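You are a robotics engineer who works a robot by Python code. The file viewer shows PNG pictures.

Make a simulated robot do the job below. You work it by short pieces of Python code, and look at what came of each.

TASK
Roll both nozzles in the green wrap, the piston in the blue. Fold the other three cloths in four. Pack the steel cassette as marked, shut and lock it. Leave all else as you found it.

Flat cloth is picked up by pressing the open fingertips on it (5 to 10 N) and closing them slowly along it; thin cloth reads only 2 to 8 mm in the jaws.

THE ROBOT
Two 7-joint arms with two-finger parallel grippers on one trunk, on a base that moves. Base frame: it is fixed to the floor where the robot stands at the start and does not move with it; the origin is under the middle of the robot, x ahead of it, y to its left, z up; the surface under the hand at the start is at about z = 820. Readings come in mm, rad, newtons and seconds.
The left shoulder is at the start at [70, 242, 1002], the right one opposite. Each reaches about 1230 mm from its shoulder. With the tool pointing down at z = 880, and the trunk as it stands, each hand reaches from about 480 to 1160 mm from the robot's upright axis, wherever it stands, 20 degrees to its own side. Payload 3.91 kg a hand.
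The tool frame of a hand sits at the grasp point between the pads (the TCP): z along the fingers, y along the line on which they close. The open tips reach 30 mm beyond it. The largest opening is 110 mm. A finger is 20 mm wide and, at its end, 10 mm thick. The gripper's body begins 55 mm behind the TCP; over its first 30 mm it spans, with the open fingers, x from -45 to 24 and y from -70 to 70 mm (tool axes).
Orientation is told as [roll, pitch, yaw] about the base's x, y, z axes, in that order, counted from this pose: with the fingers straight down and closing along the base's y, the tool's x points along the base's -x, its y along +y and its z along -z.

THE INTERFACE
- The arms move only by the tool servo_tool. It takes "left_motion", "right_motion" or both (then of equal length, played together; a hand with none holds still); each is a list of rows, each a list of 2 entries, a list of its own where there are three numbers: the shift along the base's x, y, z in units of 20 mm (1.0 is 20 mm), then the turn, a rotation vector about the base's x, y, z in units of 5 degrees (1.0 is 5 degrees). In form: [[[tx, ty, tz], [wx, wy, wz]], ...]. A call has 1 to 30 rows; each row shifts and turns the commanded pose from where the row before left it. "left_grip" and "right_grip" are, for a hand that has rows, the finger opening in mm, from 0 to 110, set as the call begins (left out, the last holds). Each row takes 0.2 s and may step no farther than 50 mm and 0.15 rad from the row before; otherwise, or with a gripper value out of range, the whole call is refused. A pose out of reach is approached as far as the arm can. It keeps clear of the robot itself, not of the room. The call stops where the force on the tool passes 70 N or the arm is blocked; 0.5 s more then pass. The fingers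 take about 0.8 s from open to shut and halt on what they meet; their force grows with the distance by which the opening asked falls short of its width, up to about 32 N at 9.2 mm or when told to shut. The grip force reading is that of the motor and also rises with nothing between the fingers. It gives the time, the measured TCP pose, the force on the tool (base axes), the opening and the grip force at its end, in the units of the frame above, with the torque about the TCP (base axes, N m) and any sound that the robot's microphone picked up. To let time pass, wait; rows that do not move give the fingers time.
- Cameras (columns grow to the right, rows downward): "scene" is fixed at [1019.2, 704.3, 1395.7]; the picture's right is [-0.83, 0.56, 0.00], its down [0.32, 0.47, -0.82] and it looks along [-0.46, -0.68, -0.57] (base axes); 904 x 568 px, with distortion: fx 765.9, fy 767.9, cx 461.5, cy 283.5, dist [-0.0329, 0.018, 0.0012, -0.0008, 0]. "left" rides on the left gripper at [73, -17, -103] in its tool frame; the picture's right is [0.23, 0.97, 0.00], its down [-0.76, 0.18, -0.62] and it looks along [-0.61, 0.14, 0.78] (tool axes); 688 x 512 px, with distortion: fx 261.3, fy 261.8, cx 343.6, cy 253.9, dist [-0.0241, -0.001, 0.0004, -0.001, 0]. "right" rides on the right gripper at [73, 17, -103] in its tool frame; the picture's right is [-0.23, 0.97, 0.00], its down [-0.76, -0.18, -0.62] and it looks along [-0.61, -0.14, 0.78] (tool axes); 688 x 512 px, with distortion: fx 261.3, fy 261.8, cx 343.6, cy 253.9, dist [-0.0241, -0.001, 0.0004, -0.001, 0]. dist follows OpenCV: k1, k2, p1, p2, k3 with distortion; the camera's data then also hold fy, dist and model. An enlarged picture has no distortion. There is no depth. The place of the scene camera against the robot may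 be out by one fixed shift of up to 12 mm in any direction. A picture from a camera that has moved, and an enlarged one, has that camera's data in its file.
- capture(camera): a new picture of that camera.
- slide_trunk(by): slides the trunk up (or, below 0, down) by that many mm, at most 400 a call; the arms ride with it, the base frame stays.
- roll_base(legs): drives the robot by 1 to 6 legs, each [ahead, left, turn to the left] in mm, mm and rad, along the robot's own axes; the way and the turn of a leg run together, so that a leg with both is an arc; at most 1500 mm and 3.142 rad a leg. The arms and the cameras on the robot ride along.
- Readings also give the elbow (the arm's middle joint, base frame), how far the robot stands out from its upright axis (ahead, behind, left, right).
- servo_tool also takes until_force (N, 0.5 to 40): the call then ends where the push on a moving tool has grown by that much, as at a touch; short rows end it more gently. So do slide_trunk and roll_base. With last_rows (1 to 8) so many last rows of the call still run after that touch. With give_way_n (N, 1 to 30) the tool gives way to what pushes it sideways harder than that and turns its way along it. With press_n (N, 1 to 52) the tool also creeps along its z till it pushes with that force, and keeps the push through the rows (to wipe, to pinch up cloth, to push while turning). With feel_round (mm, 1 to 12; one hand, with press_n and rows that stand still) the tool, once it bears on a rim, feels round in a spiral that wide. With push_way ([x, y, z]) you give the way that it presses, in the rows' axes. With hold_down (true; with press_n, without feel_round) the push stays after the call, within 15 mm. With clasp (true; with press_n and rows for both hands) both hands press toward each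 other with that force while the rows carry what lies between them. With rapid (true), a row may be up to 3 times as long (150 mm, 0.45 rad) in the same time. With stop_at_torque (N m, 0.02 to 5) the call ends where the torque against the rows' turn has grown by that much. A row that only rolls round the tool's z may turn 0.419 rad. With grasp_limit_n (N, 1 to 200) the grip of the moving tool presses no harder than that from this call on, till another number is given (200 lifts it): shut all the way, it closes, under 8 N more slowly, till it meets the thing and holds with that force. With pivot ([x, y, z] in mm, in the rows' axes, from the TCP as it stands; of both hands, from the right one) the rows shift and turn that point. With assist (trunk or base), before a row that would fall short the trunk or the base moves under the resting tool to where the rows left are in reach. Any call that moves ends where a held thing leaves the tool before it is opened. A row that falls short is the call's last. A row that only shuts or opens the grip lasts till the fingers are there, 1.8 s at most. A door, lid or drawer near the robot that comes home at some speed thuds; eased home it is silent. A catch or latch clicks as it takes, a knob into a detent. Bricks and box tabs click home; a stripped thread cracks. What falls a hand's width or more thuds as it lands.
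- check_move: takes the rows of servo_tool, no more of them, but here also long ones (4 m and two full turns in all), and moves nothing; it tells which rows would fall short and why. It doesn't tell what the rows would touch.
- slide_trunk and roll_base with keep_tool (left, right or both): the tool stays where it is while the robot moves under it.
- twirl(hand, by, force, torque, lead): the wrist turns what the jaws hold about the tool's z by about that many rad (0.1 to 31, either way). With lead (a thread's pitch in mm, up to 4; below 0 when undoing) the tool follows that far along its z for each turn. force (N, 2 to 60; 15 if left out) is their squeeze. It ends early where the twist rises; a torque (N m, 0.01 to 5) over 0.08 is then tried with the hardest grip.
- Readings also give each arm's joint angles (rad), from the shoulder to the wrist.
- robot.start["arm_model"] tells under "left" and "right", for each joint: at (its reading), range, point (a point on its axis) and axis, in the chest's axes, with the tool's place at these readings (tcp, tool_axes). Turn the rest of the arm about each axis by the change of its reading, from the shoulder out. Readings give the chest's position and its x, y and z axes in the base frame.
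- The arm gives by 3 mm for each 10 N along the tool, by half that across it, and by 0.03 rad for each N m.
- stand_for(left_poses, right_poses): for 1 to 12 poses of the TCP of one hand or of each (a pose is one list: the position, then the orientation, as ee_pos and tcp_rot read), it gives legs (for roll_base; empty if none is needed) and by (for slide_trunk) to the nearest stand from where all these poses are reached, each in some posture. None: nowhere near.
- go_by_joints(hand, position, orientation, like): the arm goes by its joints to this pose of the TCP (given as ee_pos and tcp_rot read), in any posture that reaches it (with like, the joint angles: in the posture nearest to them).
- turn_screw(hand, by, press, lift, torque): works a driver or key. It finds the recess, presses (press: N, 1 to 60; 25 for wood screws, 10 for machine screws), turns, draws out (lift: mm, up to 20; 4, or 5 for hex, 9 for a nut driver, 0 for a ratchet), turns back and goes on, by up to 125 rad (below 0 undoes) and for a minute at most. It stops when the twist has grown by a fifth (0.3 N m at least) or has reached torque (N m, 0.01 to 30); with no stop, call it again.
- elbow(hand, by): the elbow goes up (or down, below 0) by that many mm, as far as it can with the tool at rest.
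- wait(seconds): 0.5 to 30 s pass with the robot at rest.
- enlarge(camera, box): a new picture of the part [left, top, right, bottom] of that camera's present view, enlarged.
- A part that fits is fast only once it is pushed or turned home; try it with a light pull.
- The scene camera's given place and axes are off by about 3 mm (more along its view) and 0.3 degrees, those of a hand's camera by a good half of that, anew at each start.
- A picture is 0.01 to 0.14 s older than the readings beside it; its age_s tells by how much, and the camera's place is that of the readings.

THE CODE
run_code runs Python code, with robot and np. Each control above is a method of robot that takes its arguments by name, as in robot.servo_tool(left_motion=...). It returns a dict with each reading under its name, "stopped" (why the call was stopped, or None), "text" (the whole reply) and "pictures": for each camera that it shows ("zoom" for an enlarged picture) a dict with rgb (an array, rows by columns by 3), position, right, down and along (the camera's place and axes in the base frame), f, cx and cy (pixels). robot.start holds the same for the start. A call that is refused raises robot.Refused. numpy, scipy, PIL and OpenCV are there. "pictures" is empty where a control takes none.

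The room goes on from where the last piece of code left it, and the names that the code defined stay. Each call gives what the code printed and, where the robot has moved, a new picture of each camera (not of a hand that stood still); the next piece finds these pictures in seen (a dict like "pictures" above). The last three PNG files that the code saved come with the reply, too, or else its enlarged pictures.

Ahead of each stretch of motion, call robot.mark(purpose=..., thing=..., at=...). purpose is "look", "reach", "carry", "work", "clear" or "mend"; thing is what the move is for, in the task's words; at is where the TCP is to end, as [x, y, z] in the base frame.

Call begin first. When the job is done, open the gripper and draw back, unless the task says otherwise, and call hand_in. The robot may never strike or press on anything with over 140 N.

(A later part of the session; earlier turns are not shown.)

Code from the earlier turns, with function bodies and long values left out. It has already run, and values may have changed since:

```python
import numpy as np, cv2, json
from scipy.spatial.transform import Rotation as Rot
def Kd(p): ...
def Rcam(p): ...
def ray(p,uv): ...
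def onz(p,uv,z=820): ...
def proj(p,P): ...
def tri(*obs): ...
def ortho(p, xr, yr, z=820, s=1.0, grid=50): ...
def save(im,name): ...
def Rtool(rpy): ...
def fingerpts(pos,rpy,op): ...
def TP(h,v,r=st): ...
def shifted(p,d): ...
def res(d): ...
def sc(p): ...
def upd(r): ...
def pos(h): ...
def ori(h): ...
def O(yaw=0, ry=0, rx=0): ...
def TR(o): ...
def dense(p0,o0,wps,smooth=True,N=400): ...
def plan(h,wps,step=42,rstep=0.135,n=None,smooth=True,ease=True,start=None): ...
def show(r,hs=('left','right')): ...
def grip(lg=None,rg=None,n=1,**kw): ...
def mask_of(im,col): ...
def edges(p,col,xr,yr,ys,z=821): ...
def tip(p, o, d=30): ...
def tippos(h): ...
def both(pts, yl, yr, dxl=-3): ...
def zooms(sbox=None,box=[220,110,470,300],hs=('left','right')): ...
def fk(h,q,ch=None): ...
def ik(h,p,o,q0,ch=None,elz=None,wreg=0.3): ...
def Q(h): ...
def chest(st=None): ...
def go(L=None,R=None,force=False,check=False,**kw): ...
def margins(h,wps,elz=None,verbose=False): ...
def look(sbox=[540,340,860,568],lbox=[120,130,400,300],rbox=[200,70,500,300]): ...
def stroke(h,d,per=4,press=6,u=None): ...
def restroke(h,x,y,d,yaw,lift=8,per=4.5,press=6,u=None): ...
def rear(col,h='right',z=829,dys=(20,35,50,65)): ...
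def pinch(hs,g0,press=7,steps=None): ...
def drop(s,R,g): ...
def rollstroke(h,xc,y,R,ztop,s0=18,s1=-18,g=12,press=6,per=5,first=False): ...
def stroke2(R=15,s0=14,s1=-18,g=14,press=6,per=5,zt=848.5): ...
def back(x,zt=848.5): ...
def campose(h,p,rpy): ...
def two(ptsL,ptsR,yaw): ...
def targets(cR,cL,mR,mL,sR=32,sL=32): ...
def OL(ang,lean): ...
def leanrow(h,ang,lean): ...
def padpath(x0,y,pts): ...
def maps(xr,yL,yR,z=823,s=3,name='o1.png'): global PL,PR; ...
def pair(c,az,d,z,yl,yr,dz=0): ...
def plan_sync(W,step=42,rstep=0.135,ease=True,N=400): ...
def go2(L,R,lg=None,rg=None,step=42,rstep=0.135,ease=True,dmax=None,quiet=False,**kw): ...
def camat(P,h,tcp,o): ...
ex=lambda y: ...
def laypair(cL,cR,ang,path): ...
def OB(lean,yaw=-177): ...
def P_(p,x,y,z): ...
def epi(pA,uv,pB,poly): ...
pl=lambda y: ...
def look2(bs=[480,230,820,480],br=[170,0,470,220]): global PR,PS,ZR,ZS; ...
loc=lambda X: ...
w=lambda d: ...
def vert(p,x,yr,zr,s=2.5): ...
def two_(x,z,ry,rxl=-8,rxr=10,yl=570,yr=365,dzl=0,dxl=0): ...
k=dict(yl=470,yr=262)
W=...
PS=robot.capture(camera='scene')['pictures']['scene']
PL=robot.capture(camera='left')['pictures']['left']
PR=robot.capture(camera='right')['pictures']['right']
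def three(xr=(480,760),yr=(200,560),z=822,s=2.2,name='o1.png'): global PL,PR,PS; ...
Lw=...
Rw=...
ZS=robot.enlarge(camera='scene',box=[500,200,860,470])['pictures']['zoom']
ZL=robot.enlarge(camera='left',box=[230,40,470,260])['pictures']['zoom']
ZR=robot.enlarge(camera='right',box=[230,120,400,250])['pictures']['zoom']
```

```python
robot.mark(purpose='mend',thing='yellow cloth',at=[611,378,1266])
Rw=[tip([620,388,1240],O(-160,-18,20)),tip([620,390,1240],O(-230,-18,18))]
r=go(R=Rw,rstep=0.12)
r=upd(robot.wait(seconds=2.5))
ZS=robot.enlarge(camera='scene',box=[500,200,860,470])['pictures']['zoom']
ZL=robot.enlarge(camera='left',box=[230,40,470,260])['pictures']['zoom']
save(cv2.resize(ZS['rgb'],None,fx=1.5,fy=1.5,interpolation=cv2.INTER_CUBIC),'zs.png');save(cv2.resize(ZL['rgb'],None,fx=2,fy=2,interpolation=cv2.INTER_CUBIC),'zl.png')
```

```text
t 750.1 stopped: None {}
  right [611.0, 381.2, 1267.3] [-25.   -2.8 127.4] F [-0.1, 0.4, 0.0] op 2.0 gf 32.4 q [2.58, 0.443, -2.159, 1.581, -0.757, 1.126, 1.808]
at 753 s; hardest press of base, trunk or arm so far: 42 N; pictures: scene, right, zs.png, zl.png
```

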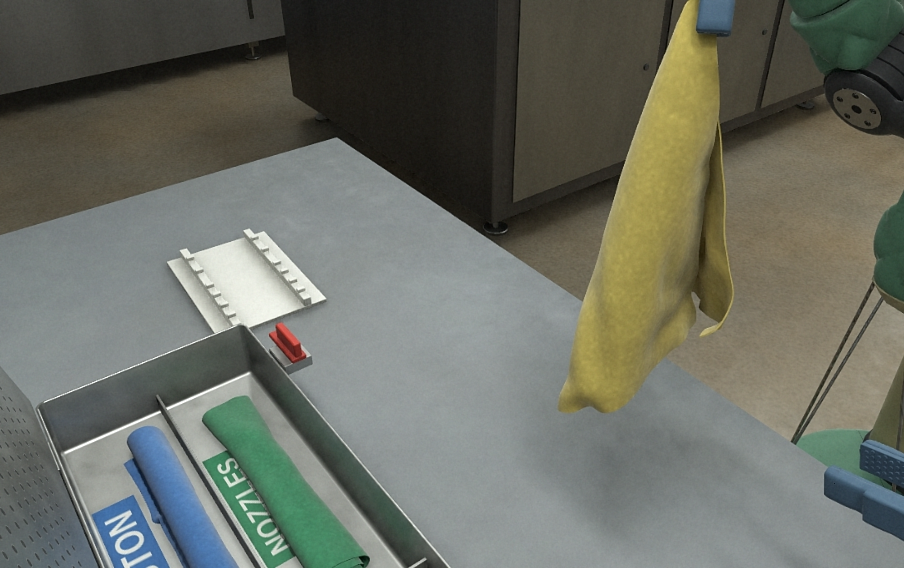

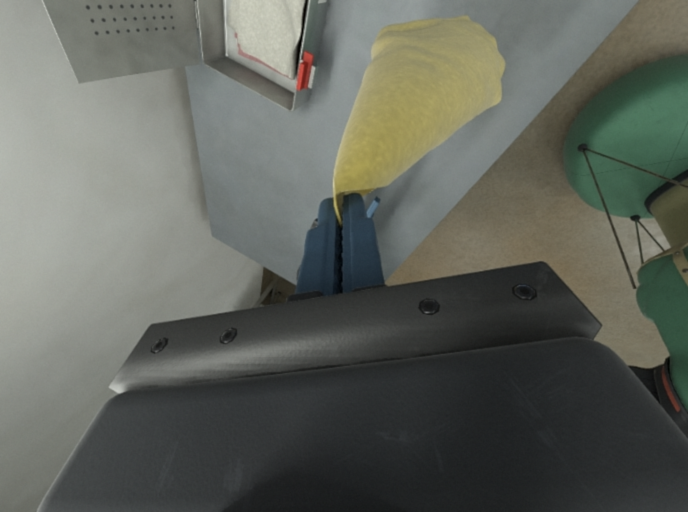

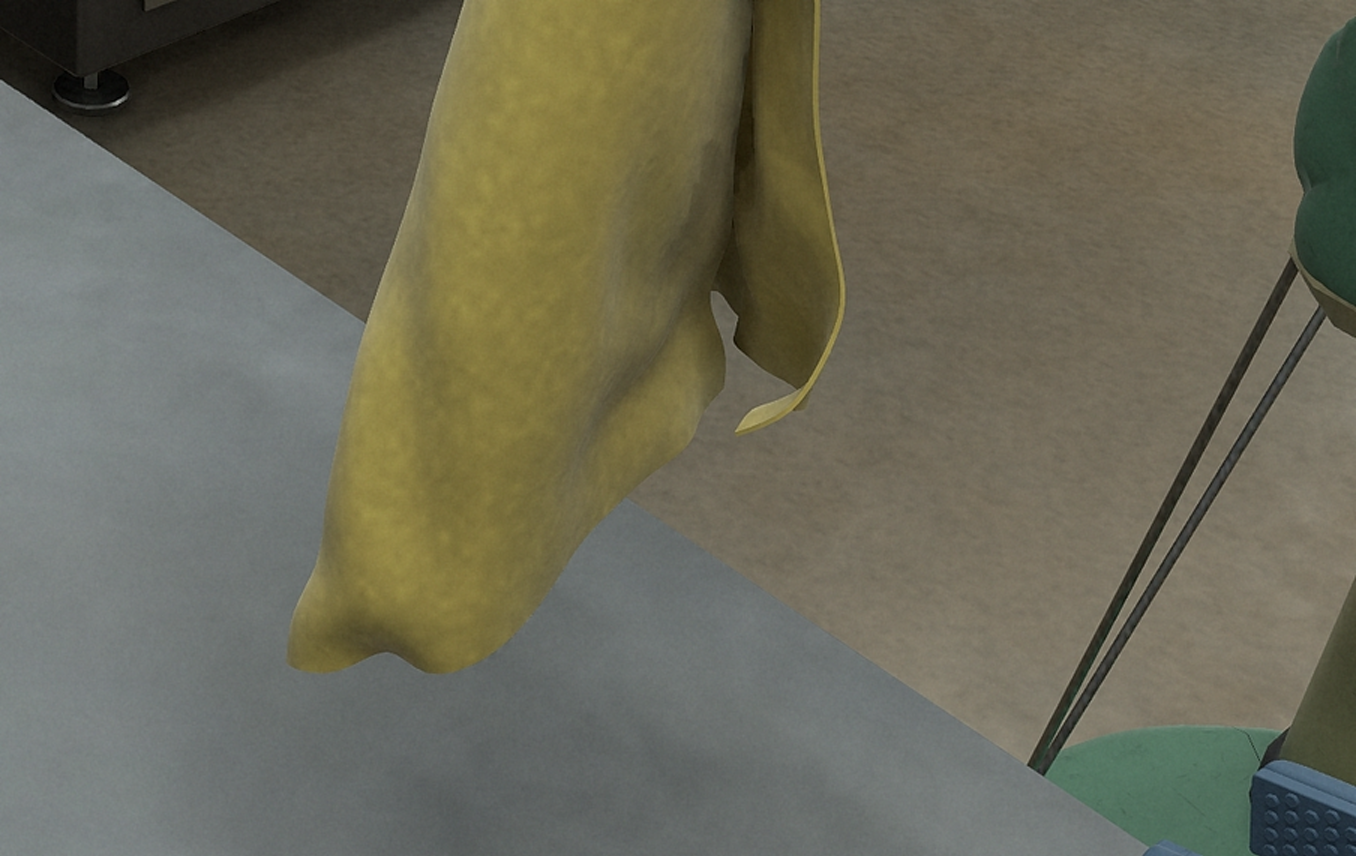

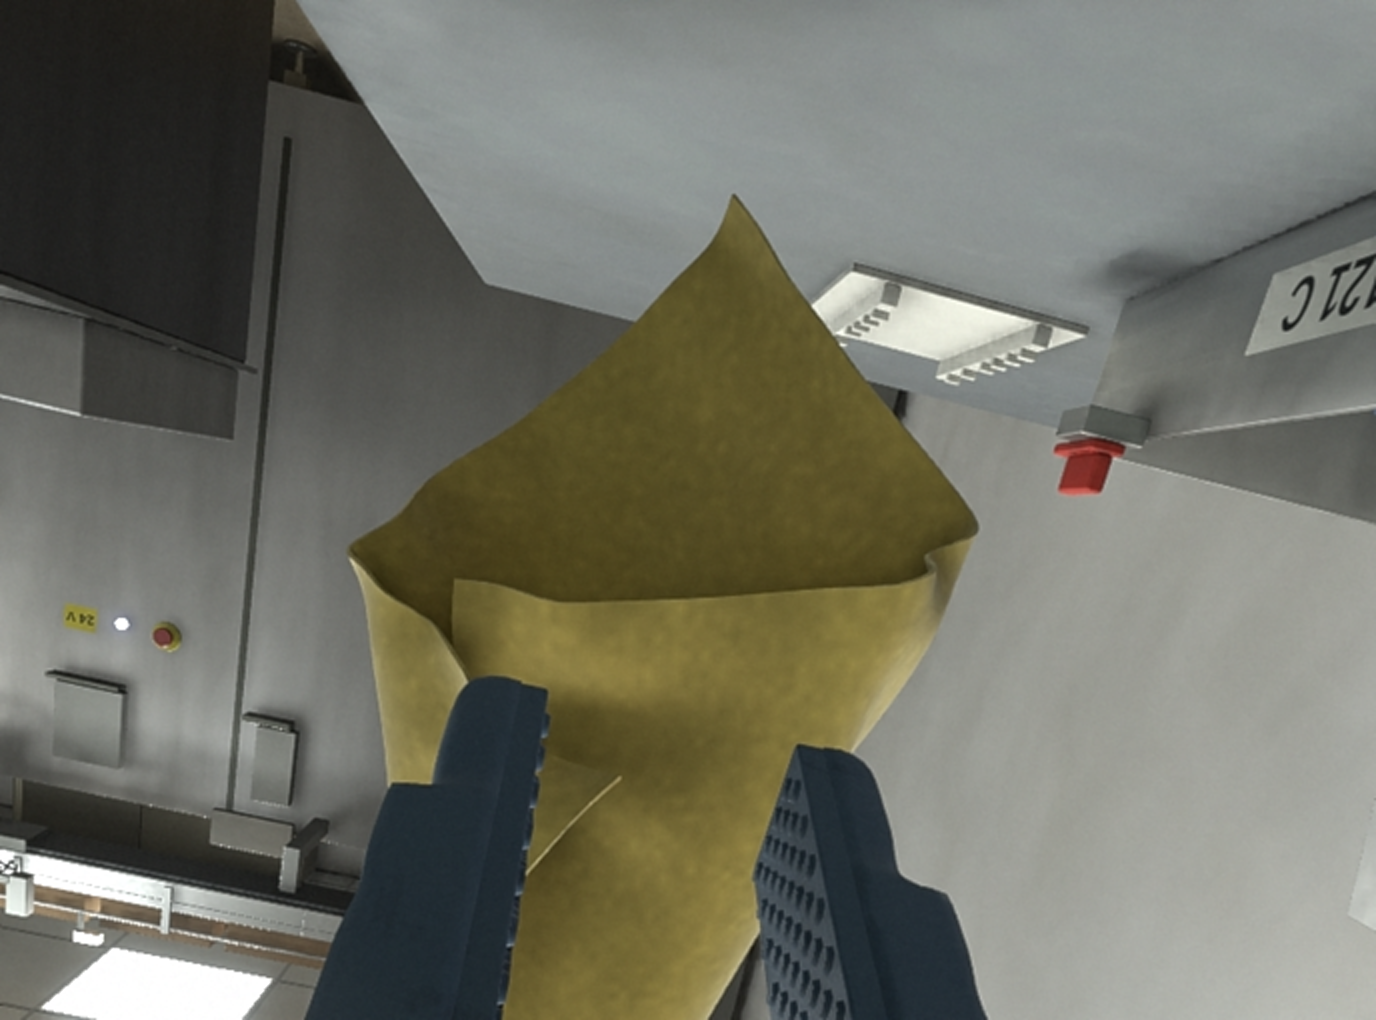

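```python
S_=sc(ZS);f=lambda u,v:(u/1.5,v/1.5);h2=lambda u,v:(u/2,v/2)
Cc,e=tri((S_,f(737,433)),(ZL,h2(622,777)));print('C',Cc,e,np.linalg.norm(Cc-tippos('right')))
polyV=[f(737,433),f(795,408),f(820,365),f(842,290),f(835,220),f(820,120)]
for uv in[(590,807),(560,838),(530,872)]: print('vedge',epi(ZL,h2(*uv),S_,polyV))
polyB=[f(737,433),f(752,410),f(800,390),f(806,408),f(800,388),f(735,343),f(738,318),f(712,290)]
for uv in[(590,768),(555,757),(465,672),(435,625),(385,592),(350,550)]: print('bedge',epi(ZL,h2(*uv),S_,polyB))
polyA_=[f(712,290),f(724,350),f(724,388),f(700,420),f(690,450),f(625,500),f(590,540),f(530,620),f(480,662),f(430,673),f(385,652),f(330,672),f(290,665)]
for uv in[(455,580),(560,602),(750,595),(915,580)]: print('Aedge',epi(ZL,h2(*uv),S_,polyA_))
print(tippos('right'),tippos('left'))
```

```text
C [ 625.180184    431.25422787 1025.83740446] [0.5323822110790517, 0.532382211078848] 218.39908397865807
vedge (array([ 619.2,  437. , 1032.7]), 0.0, array([518., 277.]))
vedge (array([ 613.7,  439.5, 1040.6]), 0.0, array([538., 258.]))
vedge (array([ 608.3,  438.2, 1050.5]), 0.1, array([551., 228.]))
bedge (array([ 617.9,  428.2, 1025.5]), 0.0, array([498., 279.]))
bedge (array([ 609.4,  426.6, 1024.9]), 0.0, array([510., 270.]))
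bedge (array([ 585.3,  422.2, 1010.6]), 0.0, array([537., 272.]))
bedge (array([ 575.9,  410.4, 1002.9]), 0.0, array([526., 263.]))
bedge (array([ 559.2,  379.1, 1001.2]), 0.0, array([492., 213.]))
bedge (array([546.1, 359.9, 994.3]), 0.0, array([475., 194.]))
Aedge (array([577.4, 391.9, 993.4]), 0.1, array([482., 260.]))
Aedge (array([604. , 403.8, 992.1]), 0.1, array([458., 302.]))
Aedge (array([648.5, 409.5, 980.4]), 0.1, array([381., 376.]))
Aedge (array([686.3, 412.4, 968.4]), 0.0, array([308., 444.]))
[ 620.14314716  389.9666892  1240.23919384] [ 619.25647895  560.17498422 1000.28644026]
at 753 s; hardest press of base, trunk or arm so far: 42 N; pictures: none, as the robot has not moved
```

```python
o0=O(-230,-18,18)
cands={'rigid':Rot.from_euler('z',72,degrees=True)*o0,'half':O(-158,0,24),'keep':O(-158,-10,22)}
for k_,o in cands.items(): print(k_,TR(o)[:,2].round(2),margins('right',[tip([635,385,1230],o)]))
```

```text
rigid [-0.18  0.38 -0.9 ] ((0.04, 6), 0.0, 1124)
half [-0.    0.41 -0.91] ((0.16, 6), 0.0, 1124)
keep [ 0.17  0.37 -0.91] ((0.19, 6), 0.0, 1124)
at 753 s; hardest press of base, trunk or arm so far: 42 N; pictures: none, as the robot has not moved
```

```python
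robot.mark(purpose='mend',thing='yellow cloth',at=[652,384,1258])
r=go(R=[tip([650,397,1230],O(-158,3,26))],rstep=0.09,step=12)
r=upd(robot.wait(seconds=2.5))
ZS=robot.enlarge(camera='scene',box=[520,200,880,470])['pictures']['zoom']
ZL=robot.enlarge(camera='left',box=[230,40,470,260])['pictures']['zoom']
save(cv2.resize(ZS['rgb'],None,fx=1.5,fy=1.5,interpolation=cv2.INTER_CUBIC),'zs.png');save(cv2.resize(ZL['rgb'],None,fx=2,fy=2,interpolation=cv2.INTER_CUBIC),'zl.png')
```

```text
t 756.2 stopped: None {}
  right [651.8, 384.2, 1257.2] [ -25.3    6.9 -158.8] F [-0.5, 0.6, 0.4] op 2.0 gf 32.1 q [2.229, 0.468, -1.784, 1.326, -0.702, 1.478, 0.496]
at 759 s; hardest press of base, trunk or arm so far: 42 N; pictures: scene, right, zs.png, zl.png
```

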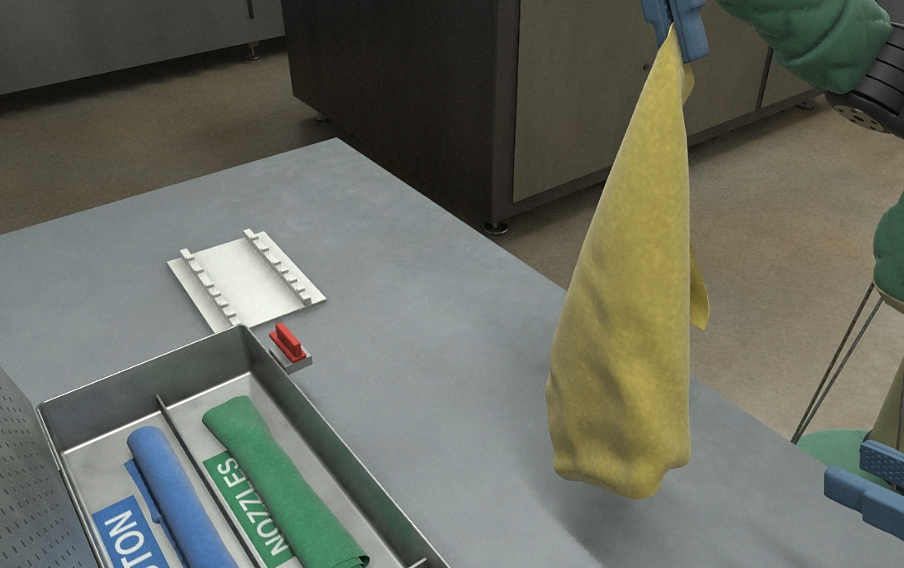

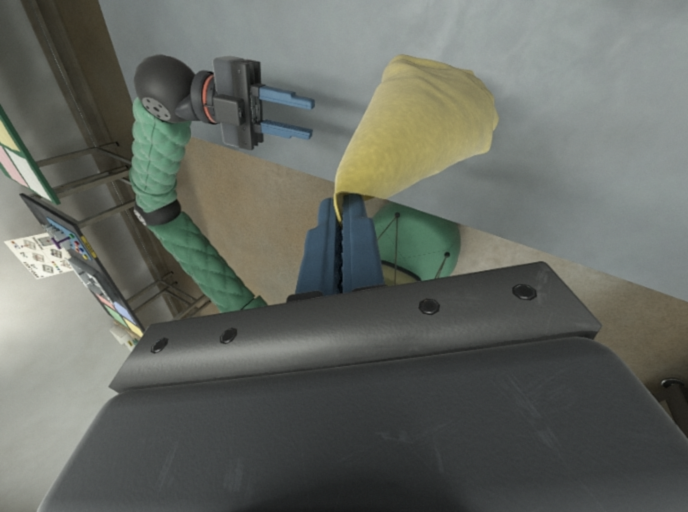

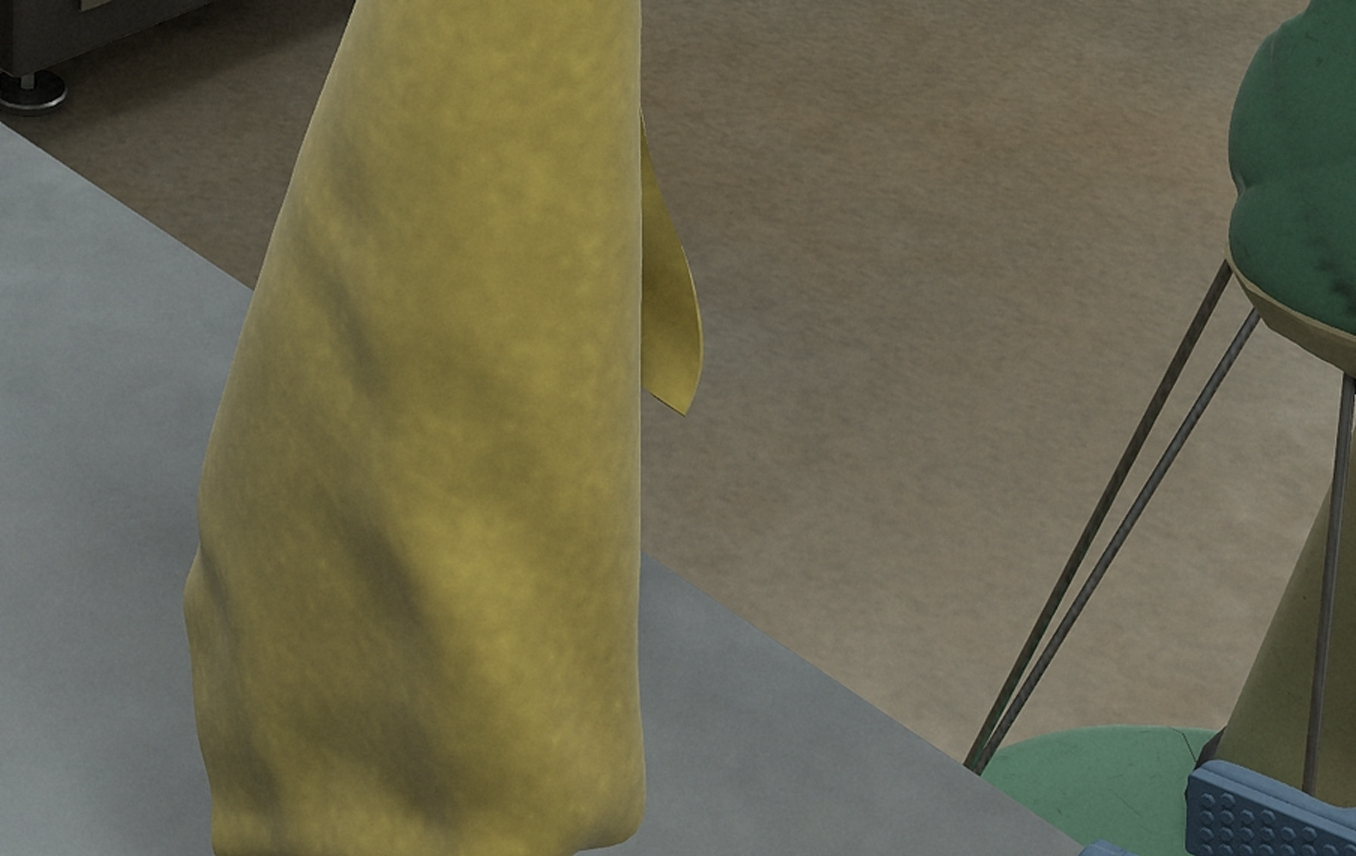

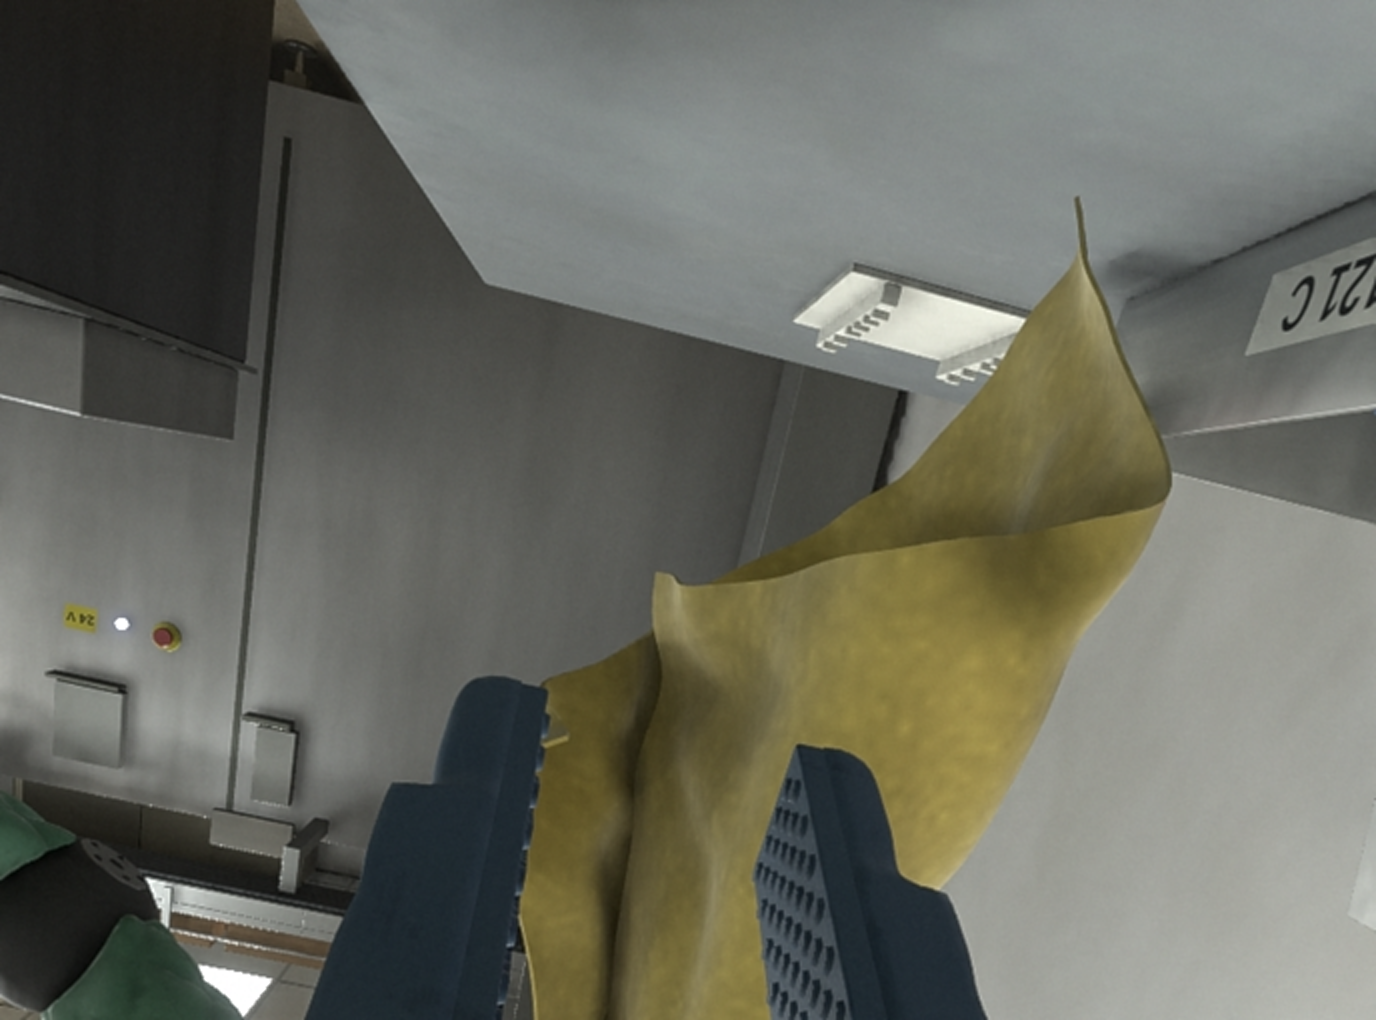

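```python
S_=sc(ZS)
Cc,e=tri((S_,f(686,415)),(ZL,h2(568,737)));print('C',Cc,e)
oL2=Rot.from_euler('z',-8,degrees=True)*Rot.from_euler('y',-34,degrees=True)*O(-90,0,-80)
Rl=TR(oL2);print(Rl.round(2))
pre=Cc+Rl@np.array([-5,0,-14.])
robot.mark(purpose='reach',thing='yellow cloth',at=list((pre-Rl[:,2]*30).round()))
print(pre,margins('left',[tip(pre,oL2)]))
go(L=[tip(pre,oL2)],check=True)
```

```text
C [ 611.18183357  424.09931447 1020.41156378] [0.4983681424497881, 0.4983681424497936]
[[ 0.57  0.82 -0.04]
 [ 0.1  -0.12 -0.99]
 [-0.82  0.56 -0.14]]
[ 608.90691987  437.46506347 1026.50922902] ((0.0, 5), 0.0, 1014)
CHECK every row is in reach {'left': ((0.0, 5), 0.0, 1014)}
at 759 s; hardest press of base, trunk or arm so far: 42 N; pictures: scene
```

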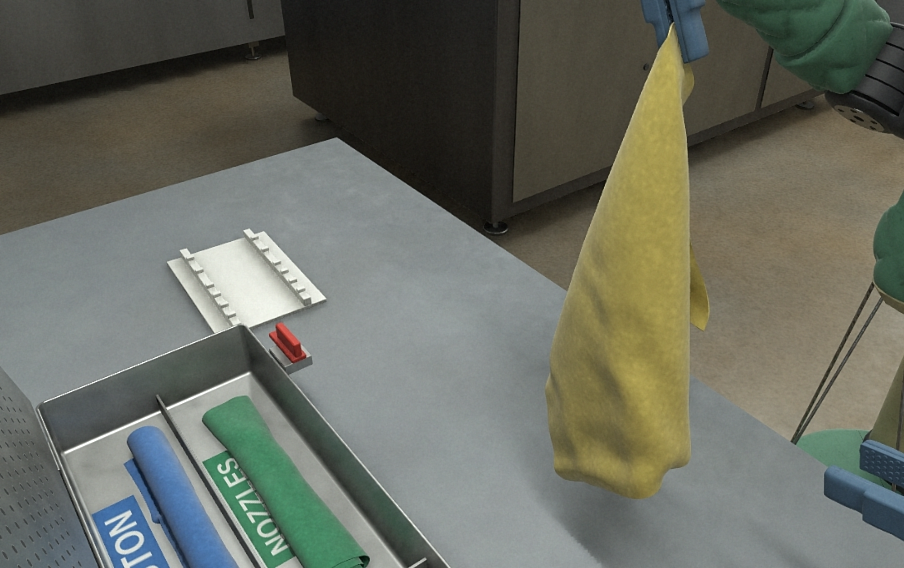

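```python
for az_ in(-8,0,10):
  for ln in(-80,-68,-58):
    o=Rot.from_euler('z',az_,degrees=True)*Rot.from_euler('y',-32,degrees=True)*O(-90,0,ln)
    print(az_,ln,TR(o)[:,2].round(2),margins('left',[tip(Cc+TR(o)@np.array([-5,0,22.]),o)]))
```

```text
-8 -80 [-0.05 -0.99 -0.15] ((0.0, 5), 0.0, 1019)
-8 -68 [ 0.07 -0.95 -0.32] ((0.11, 5), 0.0, 1028)
-8 -58 [ 0.16 -0.88 -0.45] ((0.08, 5), 0.0, 1049)
0 -80 [ 0.09 -0.98 -0.15] ((0.06, 5), 0.0, 1027)
0 -68 [ 0.2  -0.93 -0.32] ((0.06, 5), 0.0, 1049)
0 -58 [ 0.28 -0.85 -0.45] ((0.09, 5), 0.0, 1049)
10 -80 [ 0.26 -0.95 -0.15] ((0.11, 5), 0.0, 1028)
10 -68 [ 0.36 -0.88 -0.32] ((0.08, 5), 0.0, 1049)
10 -58 [ 0.42 -0.79 -0.45] ((0.11, 5), 0.0, 1049)
at 759 s; hardest press of base, trunk or arm so far: 42 N; pictures: none, as the robot has not moved
```

```python
oL2=Rot.from_euler('z',-8,degrees=True)*Rot.from_euler('y',-32,degrees=True)*O(-90,0,-68);Rl=TR(oL2)
pre=Cc+Rl@np.array([-5,0,-10.])
robot.mark(purpose='reach',thing='yellow cloth',at=list((pre-Rl[:,2]*30).round()))
r=go(L=[tip(pre+[-2,45,0],oL2),tip(pre,oL2)],lg=28,step=22)
ZS=robot.enlarge(camera='scene',box=[630,250,810,370])['pictures']['zoom']
ZL=robot.enlarge(camera='left',box=[250,110,450,260])['pictures']['zoom']
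save(ZS['rgb'],'zs.png');save(ZL['rgb'],'zl.png')
```

```text
t 760.8 stopped: None {}
  left [605.1, 460.2, 1037.6] [  59.4  -52.1 -150.9] F [0.1, 0.4, -0.6] op 29.7 gf 0.1 q [1.461, 0.834, -1.232, 1.859, 2.283, -0.761, -1.326]
ELBOW {'left': 974.0} []
at 761 s; hardest press of base, trunk or arm so far: 42 N; pictures: scene, left, zs.png, zl.png
```

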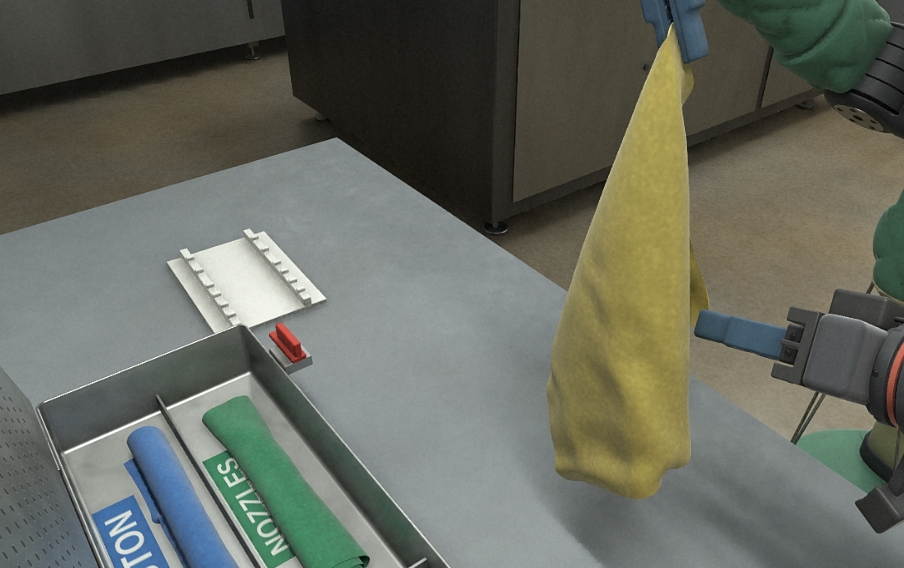

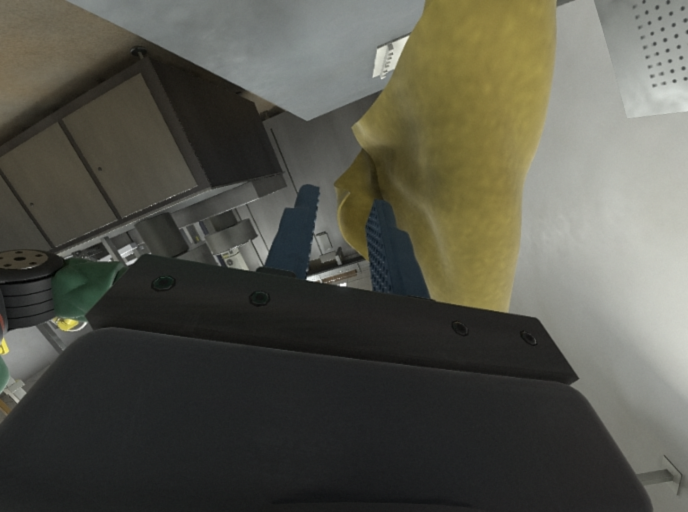

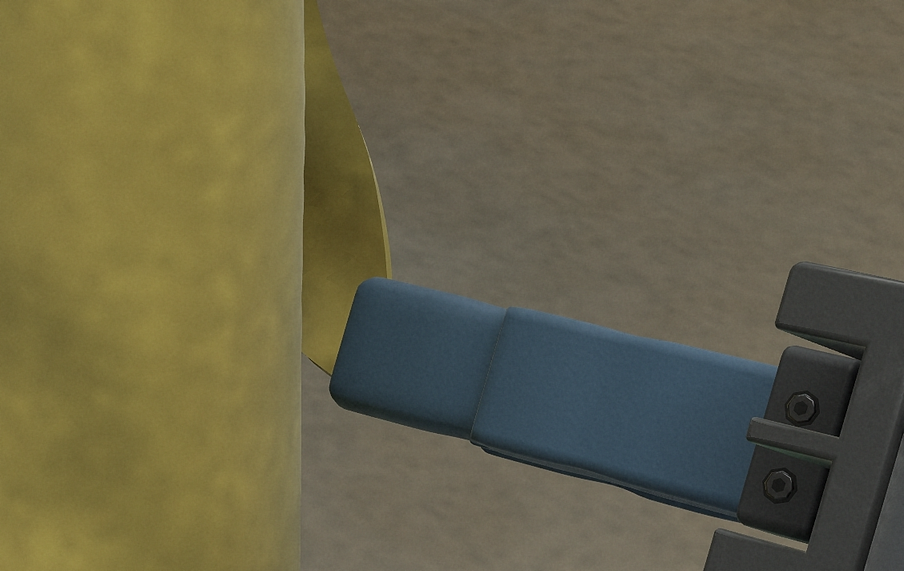

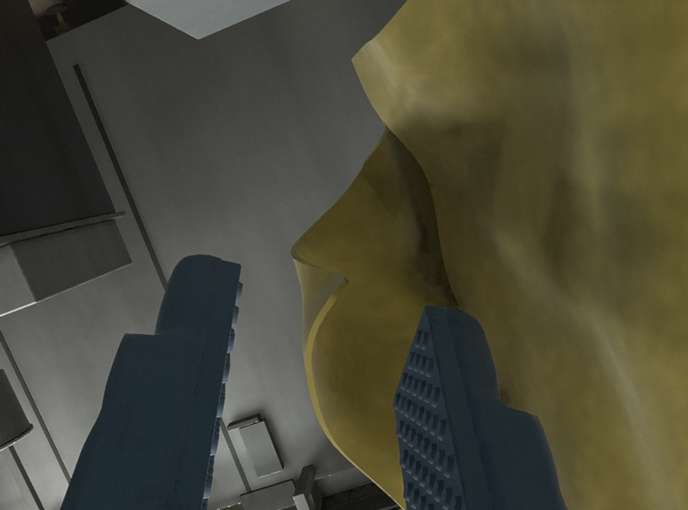

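```python
Cc,e=tri((S_,f(686,415)),(ZL,(346,280)));Rl=TR(ori('left'));tp=tippos('left');loc=lambda X:(Rl.T@(np.array(X)-tp)).round(1)
print(Cc,e,loc(Cc))
for uv in[(310,340),(315,400),(340,450)]:
    X=epi(ZL,uv,S_,[f(686,415),f(700,375),f(702,330),f(685,250),f(660,180),f(642,110)]);print('v',X,loc(X[0]))
X=epi(S_,f(642,392),ZL,[(346,280),(320,268),(293,258)]);print('b',X,loc(X[0]))
c=loc(Cc)
w=lambda d:tip(tp+Rl@np.array(d,float),oL2)
r=go(L=[w([c[0]-5,c[1]-5,c[2]+21])],step=8)
ZL=robot.enlarge(camera='left',box=[250,130,450,280])['pictures']['zoom'];save(ZL['rgb'],'zl.png')
```

```text
[ 613.71134504  425.02128001 1020.86686128] [1.842842031130692, 1.8428420311305997] [7.3 2.4 9.1]
v (array([ 605.1,  421.5, 1027.9]), 0.0, array([466., 252.])) [-3.9 -0.7  9.7]
v (array([ 601.4,  415.8, 1040. ]), 0.0, array([467., 214.])) [-17.1   3.2  11.1]
v (array([ 601.8,  409.3, 1053.1]), 0.0, array([459., 177.])) [-29.2  11.3  13.2]
b (array([ 605.6,  406.7, 1014.2]), 0.2, array([293., 258.])) [ 2.7 -5.8 28. ]
t 762.8 stopped: None {}
  left [606.6, 433.0, 1024.6] [  59.   -51.7 -150.6] F [-0.5, 0.2, 0.1] op 29.7 gf 0.1 q [1.473, 0.799, -1.271, 1.859, 2.255, -0.723, -1.311]
ELBOW {'left': 976.0} []
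at 763 s; hardest press of base, trunk or arm so far: 42 N; pictures: scene, left, zl.png
```

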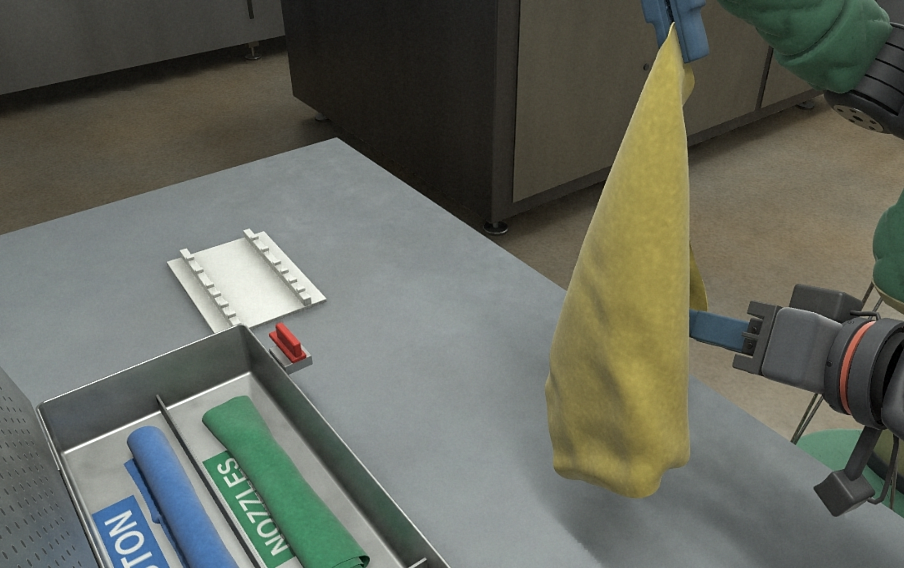

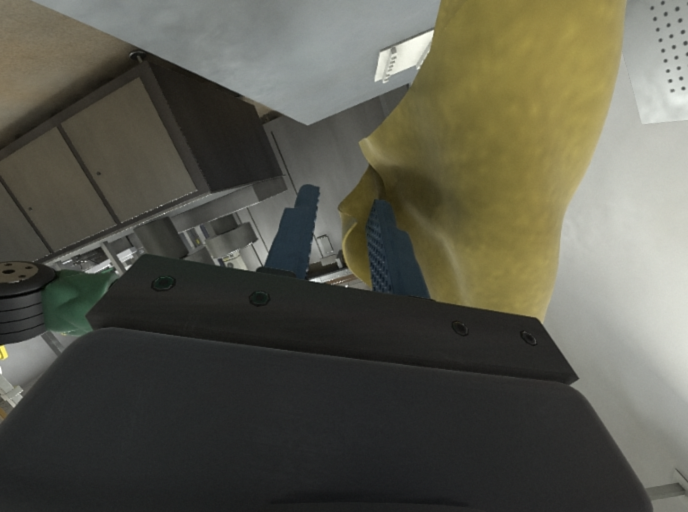

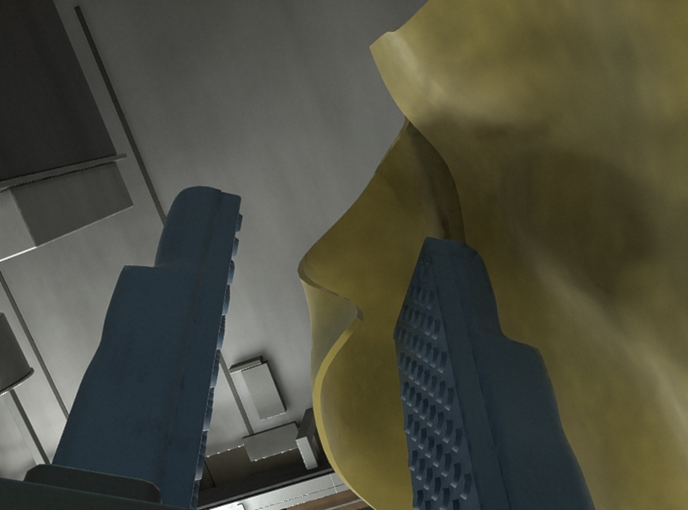

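```python
r=grip(lg=0,n=3)
print(tippos('left'),np.linalg.norm(tippos('right')-tippos('left')))
assert r['left_opening']>0.8,'empty'
Lw=[tip([590,440,1022],Rot.from_euler('y',-24,degrees=True)*O(-92,0,-56)),tip([545,475,1055],O(-90,-14,-36)),tip([500,480,1105],O(-90,-12,-14))]
Rw=[tip([622,355,1210],O(-198,-3,30)),tip([560,295,1160],O(-238,-8,36)),tip([500,260,1105],O(-270,-10,42))]
print([np.linalg.norm((a[0]+TR(a[1])[:,2]*30)-(b[0]+TR(b[1])[:,2]*30)) for a,b in zip(Lw,Rw)])
print(margins('left',Lw),margins('right',Rw))
robot.mark(purpose='work',thing='yellow cloth',at=[495,370,1132])
r=go2(Lw,Rw,step=24,rstep=0.11)
r=upd(robot.wait(seconds=1.5))
```

```text
t 764.1 stopped: None {}
  left [606.5, 432.6, 1024.1] [  59.1  -51.8 -150.6] F [-0.2, -0.1, -0.2] op 1.8 gf 32.5 q [1.471, 0.798, -1.271, 1.859, 2.255, -0.721, -1.311]
[ 608.61568793  404.22942086 1014.57980547] 219.37690468072978
[np.float64(208.78936754538043), np.float64(208.92582415776178), np.float64(220.0)]
((0.18, 6), 0.0, 1050) ((0.24, 6), 0.0, 1123)
t 769.8 stopped: None {}
  left [493.7, 487.7, 1134.6] [ 11.8 -13.8 -90. ] F [-0.1, -0.6, -0.5] op 1.8 gf 32.1 q [2.157, 0.749, -1.635, 1.977, 1.972, -1.41, -0.305]
  right [494.1, 240.0, 1127.2] [ -9.9 -42.3  90. ] F [-0.3, 1.9, 0.9] op 2.0 gf 32.1 q [2.546, 0.953, -2.21, 2.051, -0.667, 0.848, 2.412]
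at 771 s; hardest press of base, trunk or arm so far: 42 N; pictures: scene, right, left
```

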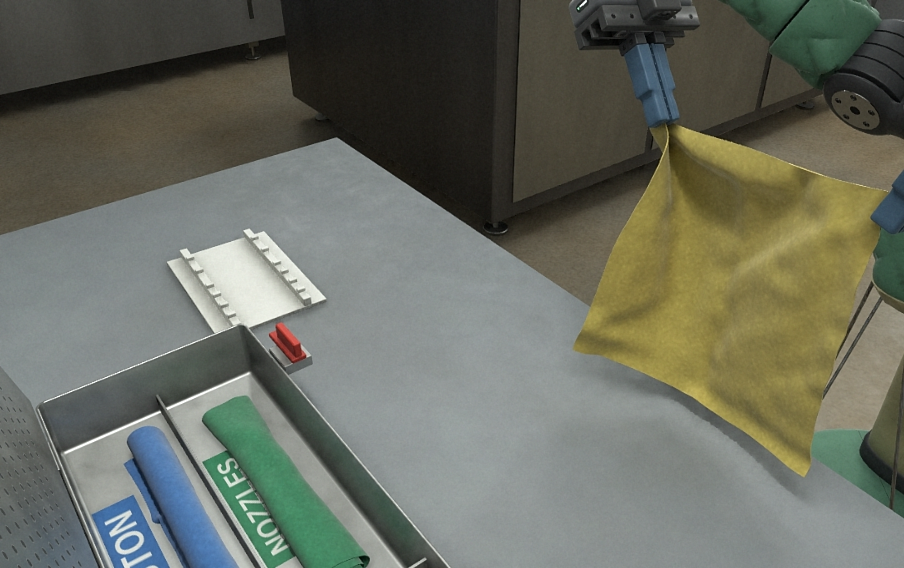

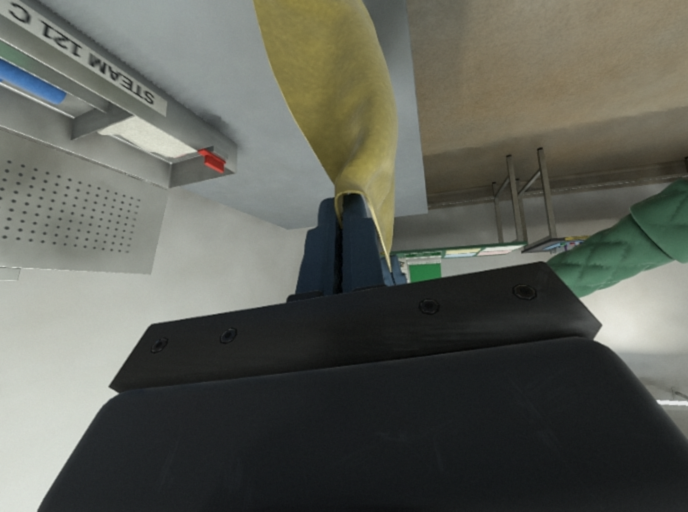

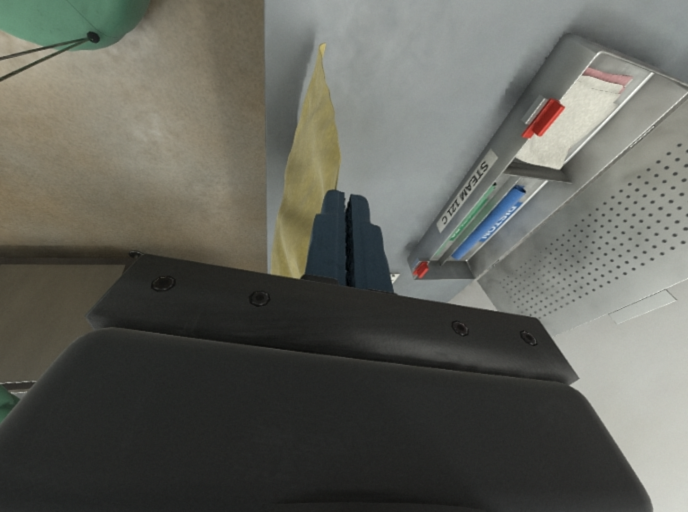

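```python
PS=robot.capture(camera='scene')['pictures']['scene']
ZS=robot.enlarge(camera='scene',box=[600,70,780,190])['pictures']['zoom']
save(vert(sc(PS),500,(200,540),(810,1160)),'v.png');save(ZS['rgb'],'zs.png')
```

```text
at 772 s; hardest press of base, trunk or arm so far: 42 N; pictures: v.png, zs.png
```

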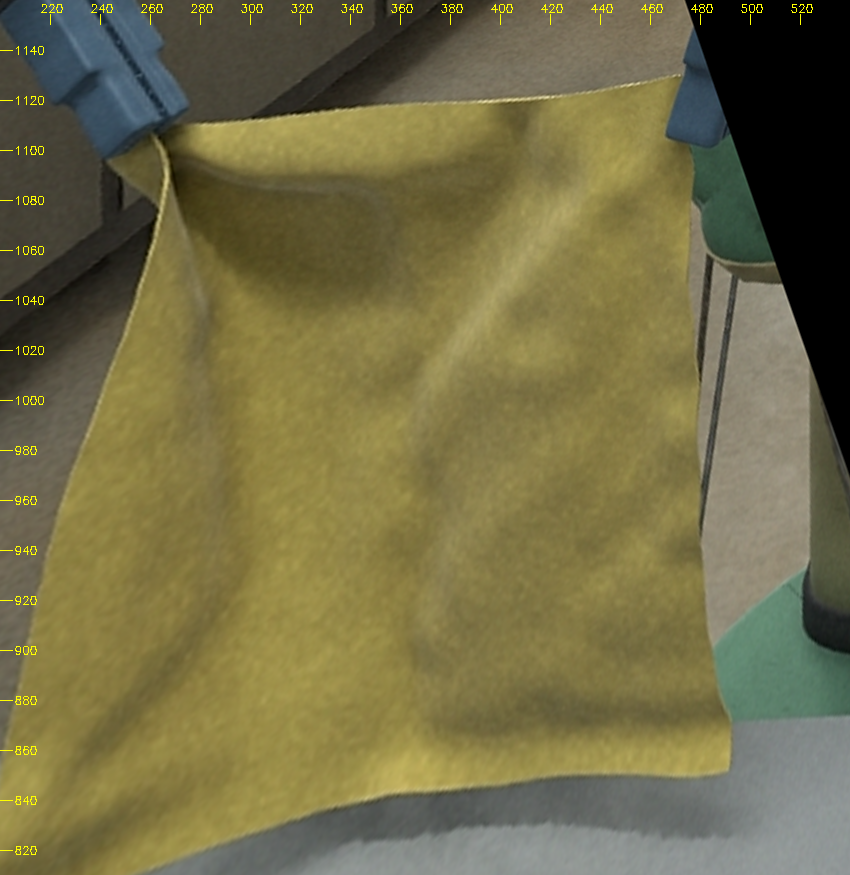

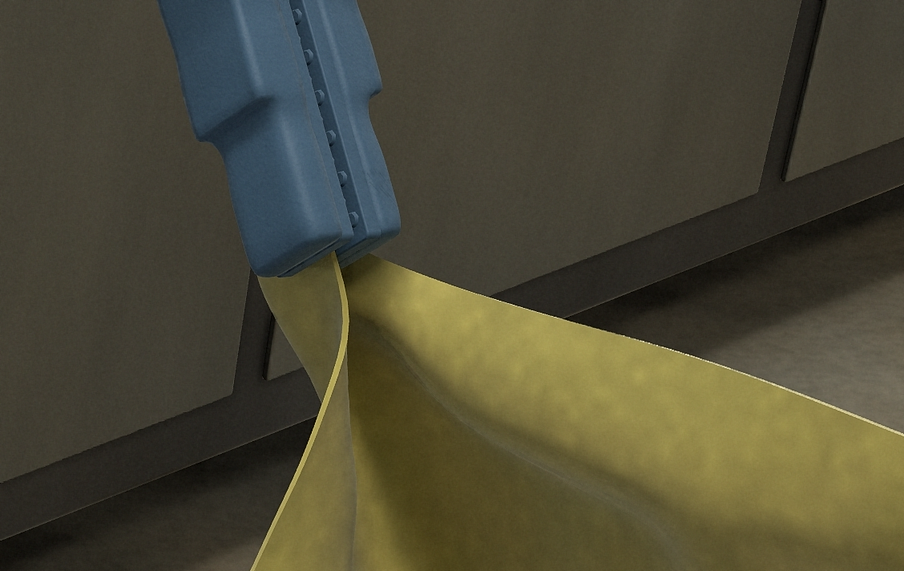

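```python
def two_(x,z,ry,yl=480,yr=258,rxl=-8,rxr=30,dzr=16,dxr=0,yw=-278):
    return tip([x,yl,z],O(-90,ry,rxl)),tip([x+dxr,yr,z+dzr],O(yw,ry,rxr))
W=[two_(440,1100,-10,rxl=-12,rxr=38,dzr=12,yw=-273),two_(412,1075,-8,rxl=-10,rxr=34),two_(412,1042,-6),two_(470,1030,0),two_(560,1012,6),two_(640,985,10,dzr=13,dxr=8),two_(700,950,6,dzr=13,dxr=6)]
Lw=[w_[0] for w_ in W];Rw=[w_[1] for w_ in W]
print(margins('left',Lw),margins('right',Rw))
robot.mark(purpose='work',thing='yellow cloth',at=[703,362,985])
r=go2(Lw,Rw,step=20)
three(xr=(480,760),yr=(180,540))
```

```text
((0.31, 6), 0.0, 1123) ((0.04, 7), 0.0, 1123)
every row is in reach {'left': ((0.31, 6), 0.0, 1123), 'right': ((0.04, 7), 0.0, 1123)}
Traceback (most recent call last):
  File "code216", line 7, in <module>
    r=go2(Lw,Rw,step=20)
  File "code78", line 33, in go2
    print(c['text'],M);raise RuntimeError('gate')
                       ^^^^^^^^^^^^^^^^^^^^^^^^^^
RuntimeError: gate
at 772 s; hardest press of base, trunk or arm so far: 42 N; pictures: scene
```

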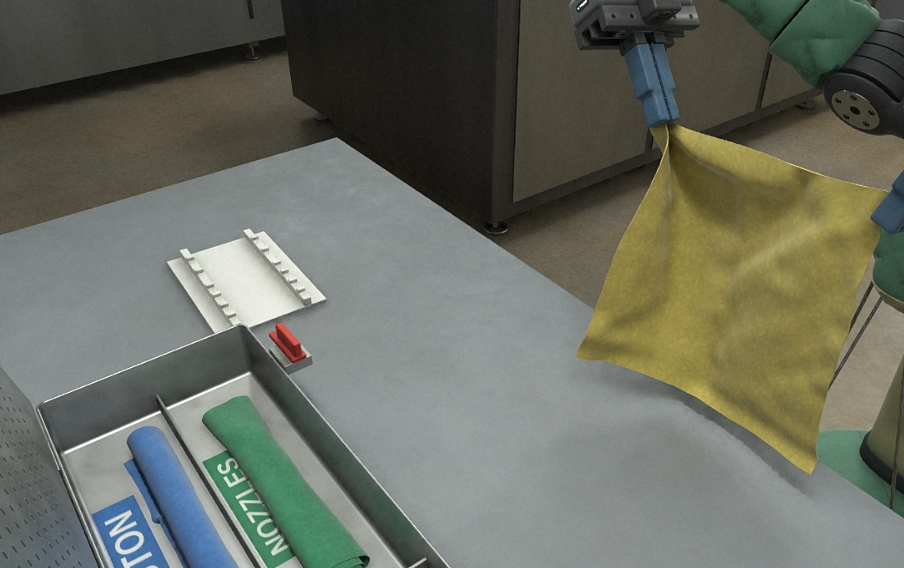

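```python
PS=robot.capture(camera='scene')['pictures']['scene'];PR=robot.capture(camera='right')['pictures']['right']
o_,v_=ray(sc(PS),(578,357))
for zz in(870,860,850,840): X=o_+v_*(zz-o_[2])/v_[2];print(X.round(),np.linalg.norm(X-tippos('right')).round())
print(epi(sc(PS),(578,357),PR,[(330,180),(300,130),(275,80),(255,10),(245,-30),(235,-80)]))
W=[two_(435,1102,-10,rxl=-12,rxr=38,dzr=12,yw=-266),two_(402,1078,-10,rxl=-10,rxr=34,yw=-264,dxr=-6),two_(402,1040,-8,yw=-264,dxr=-6),two_(470,1028,0,yw=-268),two_(560,1012,6,yw=-272),two_(640,985,10,dzr=13,dxr=8,yw=-276),two_(700,950,6,dzr=13,dxr=6)]
Lw=[w_[0] for w_ in W];Rw=[w_[1] for w_ in W]
print(margins('left',Lw),margins('right',Rw))
```

```text
[582. 265. 870.] 250.0
[574. 257. 860.] 256.0
[565. 248. 850.] 264.0
[557. 240. 840.] 272.0
(array([583.4, 265.9, 871. ]), 0.0, array([243., -42.]))
((0.31, 6), 0.0, 1123) ((0.24, 7), 0.0, 1123)
at 772 s; hardest press of base, trunk or arm so far: 42 N; pictures: none, as the robot has not moved
```

```python
W=[two_(425,1108,-10,rxl=-12,rxr=38,dzr=10,yw=-264,dxr=-20),two_(392,1085,-8,rxl=-10,rxr=34,yw=-260,dxr=-32),two_(392,1035,-4,yw=-260,dxr=-32),two_(470,1022,2,yw=-266,dxr=-10),two_(560,1010,6,yw=-272),two_(640,985,10,dzr=13,dxr=8,yw=-276),two_(700,950,6,dzr=13,dxr=6)]
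Lw=[w_[0] for w_ in W];Rw=[w_[1] for w_ in W]
print(margins('left',Lw),margins('right',Rw))
robot.mark(purpose='work',thing='yellow cloth',at=[703,362,985])
r=go2(Lw,Rw,step=20)
three(xr=(480,760),yr=(180,540))
```

```text
((0.3, 6), 0.0, 1123) ((0.22, 4), 0.0, 1123)
t 779.2 stopped: None {}
  left [703.6, 484.3, 978.3] [ -6.2  -8.3 -90.1] F [-0.2, -0.3, 0.2] op 1.8 gf 31.5 q [1.904, 0.506, -1.763, 1.435, 2.028, -1.532, -0.693]
  right [710.4, 243.8, 988.4] [ 10.3 -28.3  81.1] F [-0.7, -0.1, 0.3] op 2.0 gf 32.0 q [2.112, 0.644, -2.124, 1.471, -0.634, 1.203, 2.236]
at 779 s; hardest press of base, trunk or arm so far: 42 N; pictures: scene, right, left, o1.png, o2.png
```

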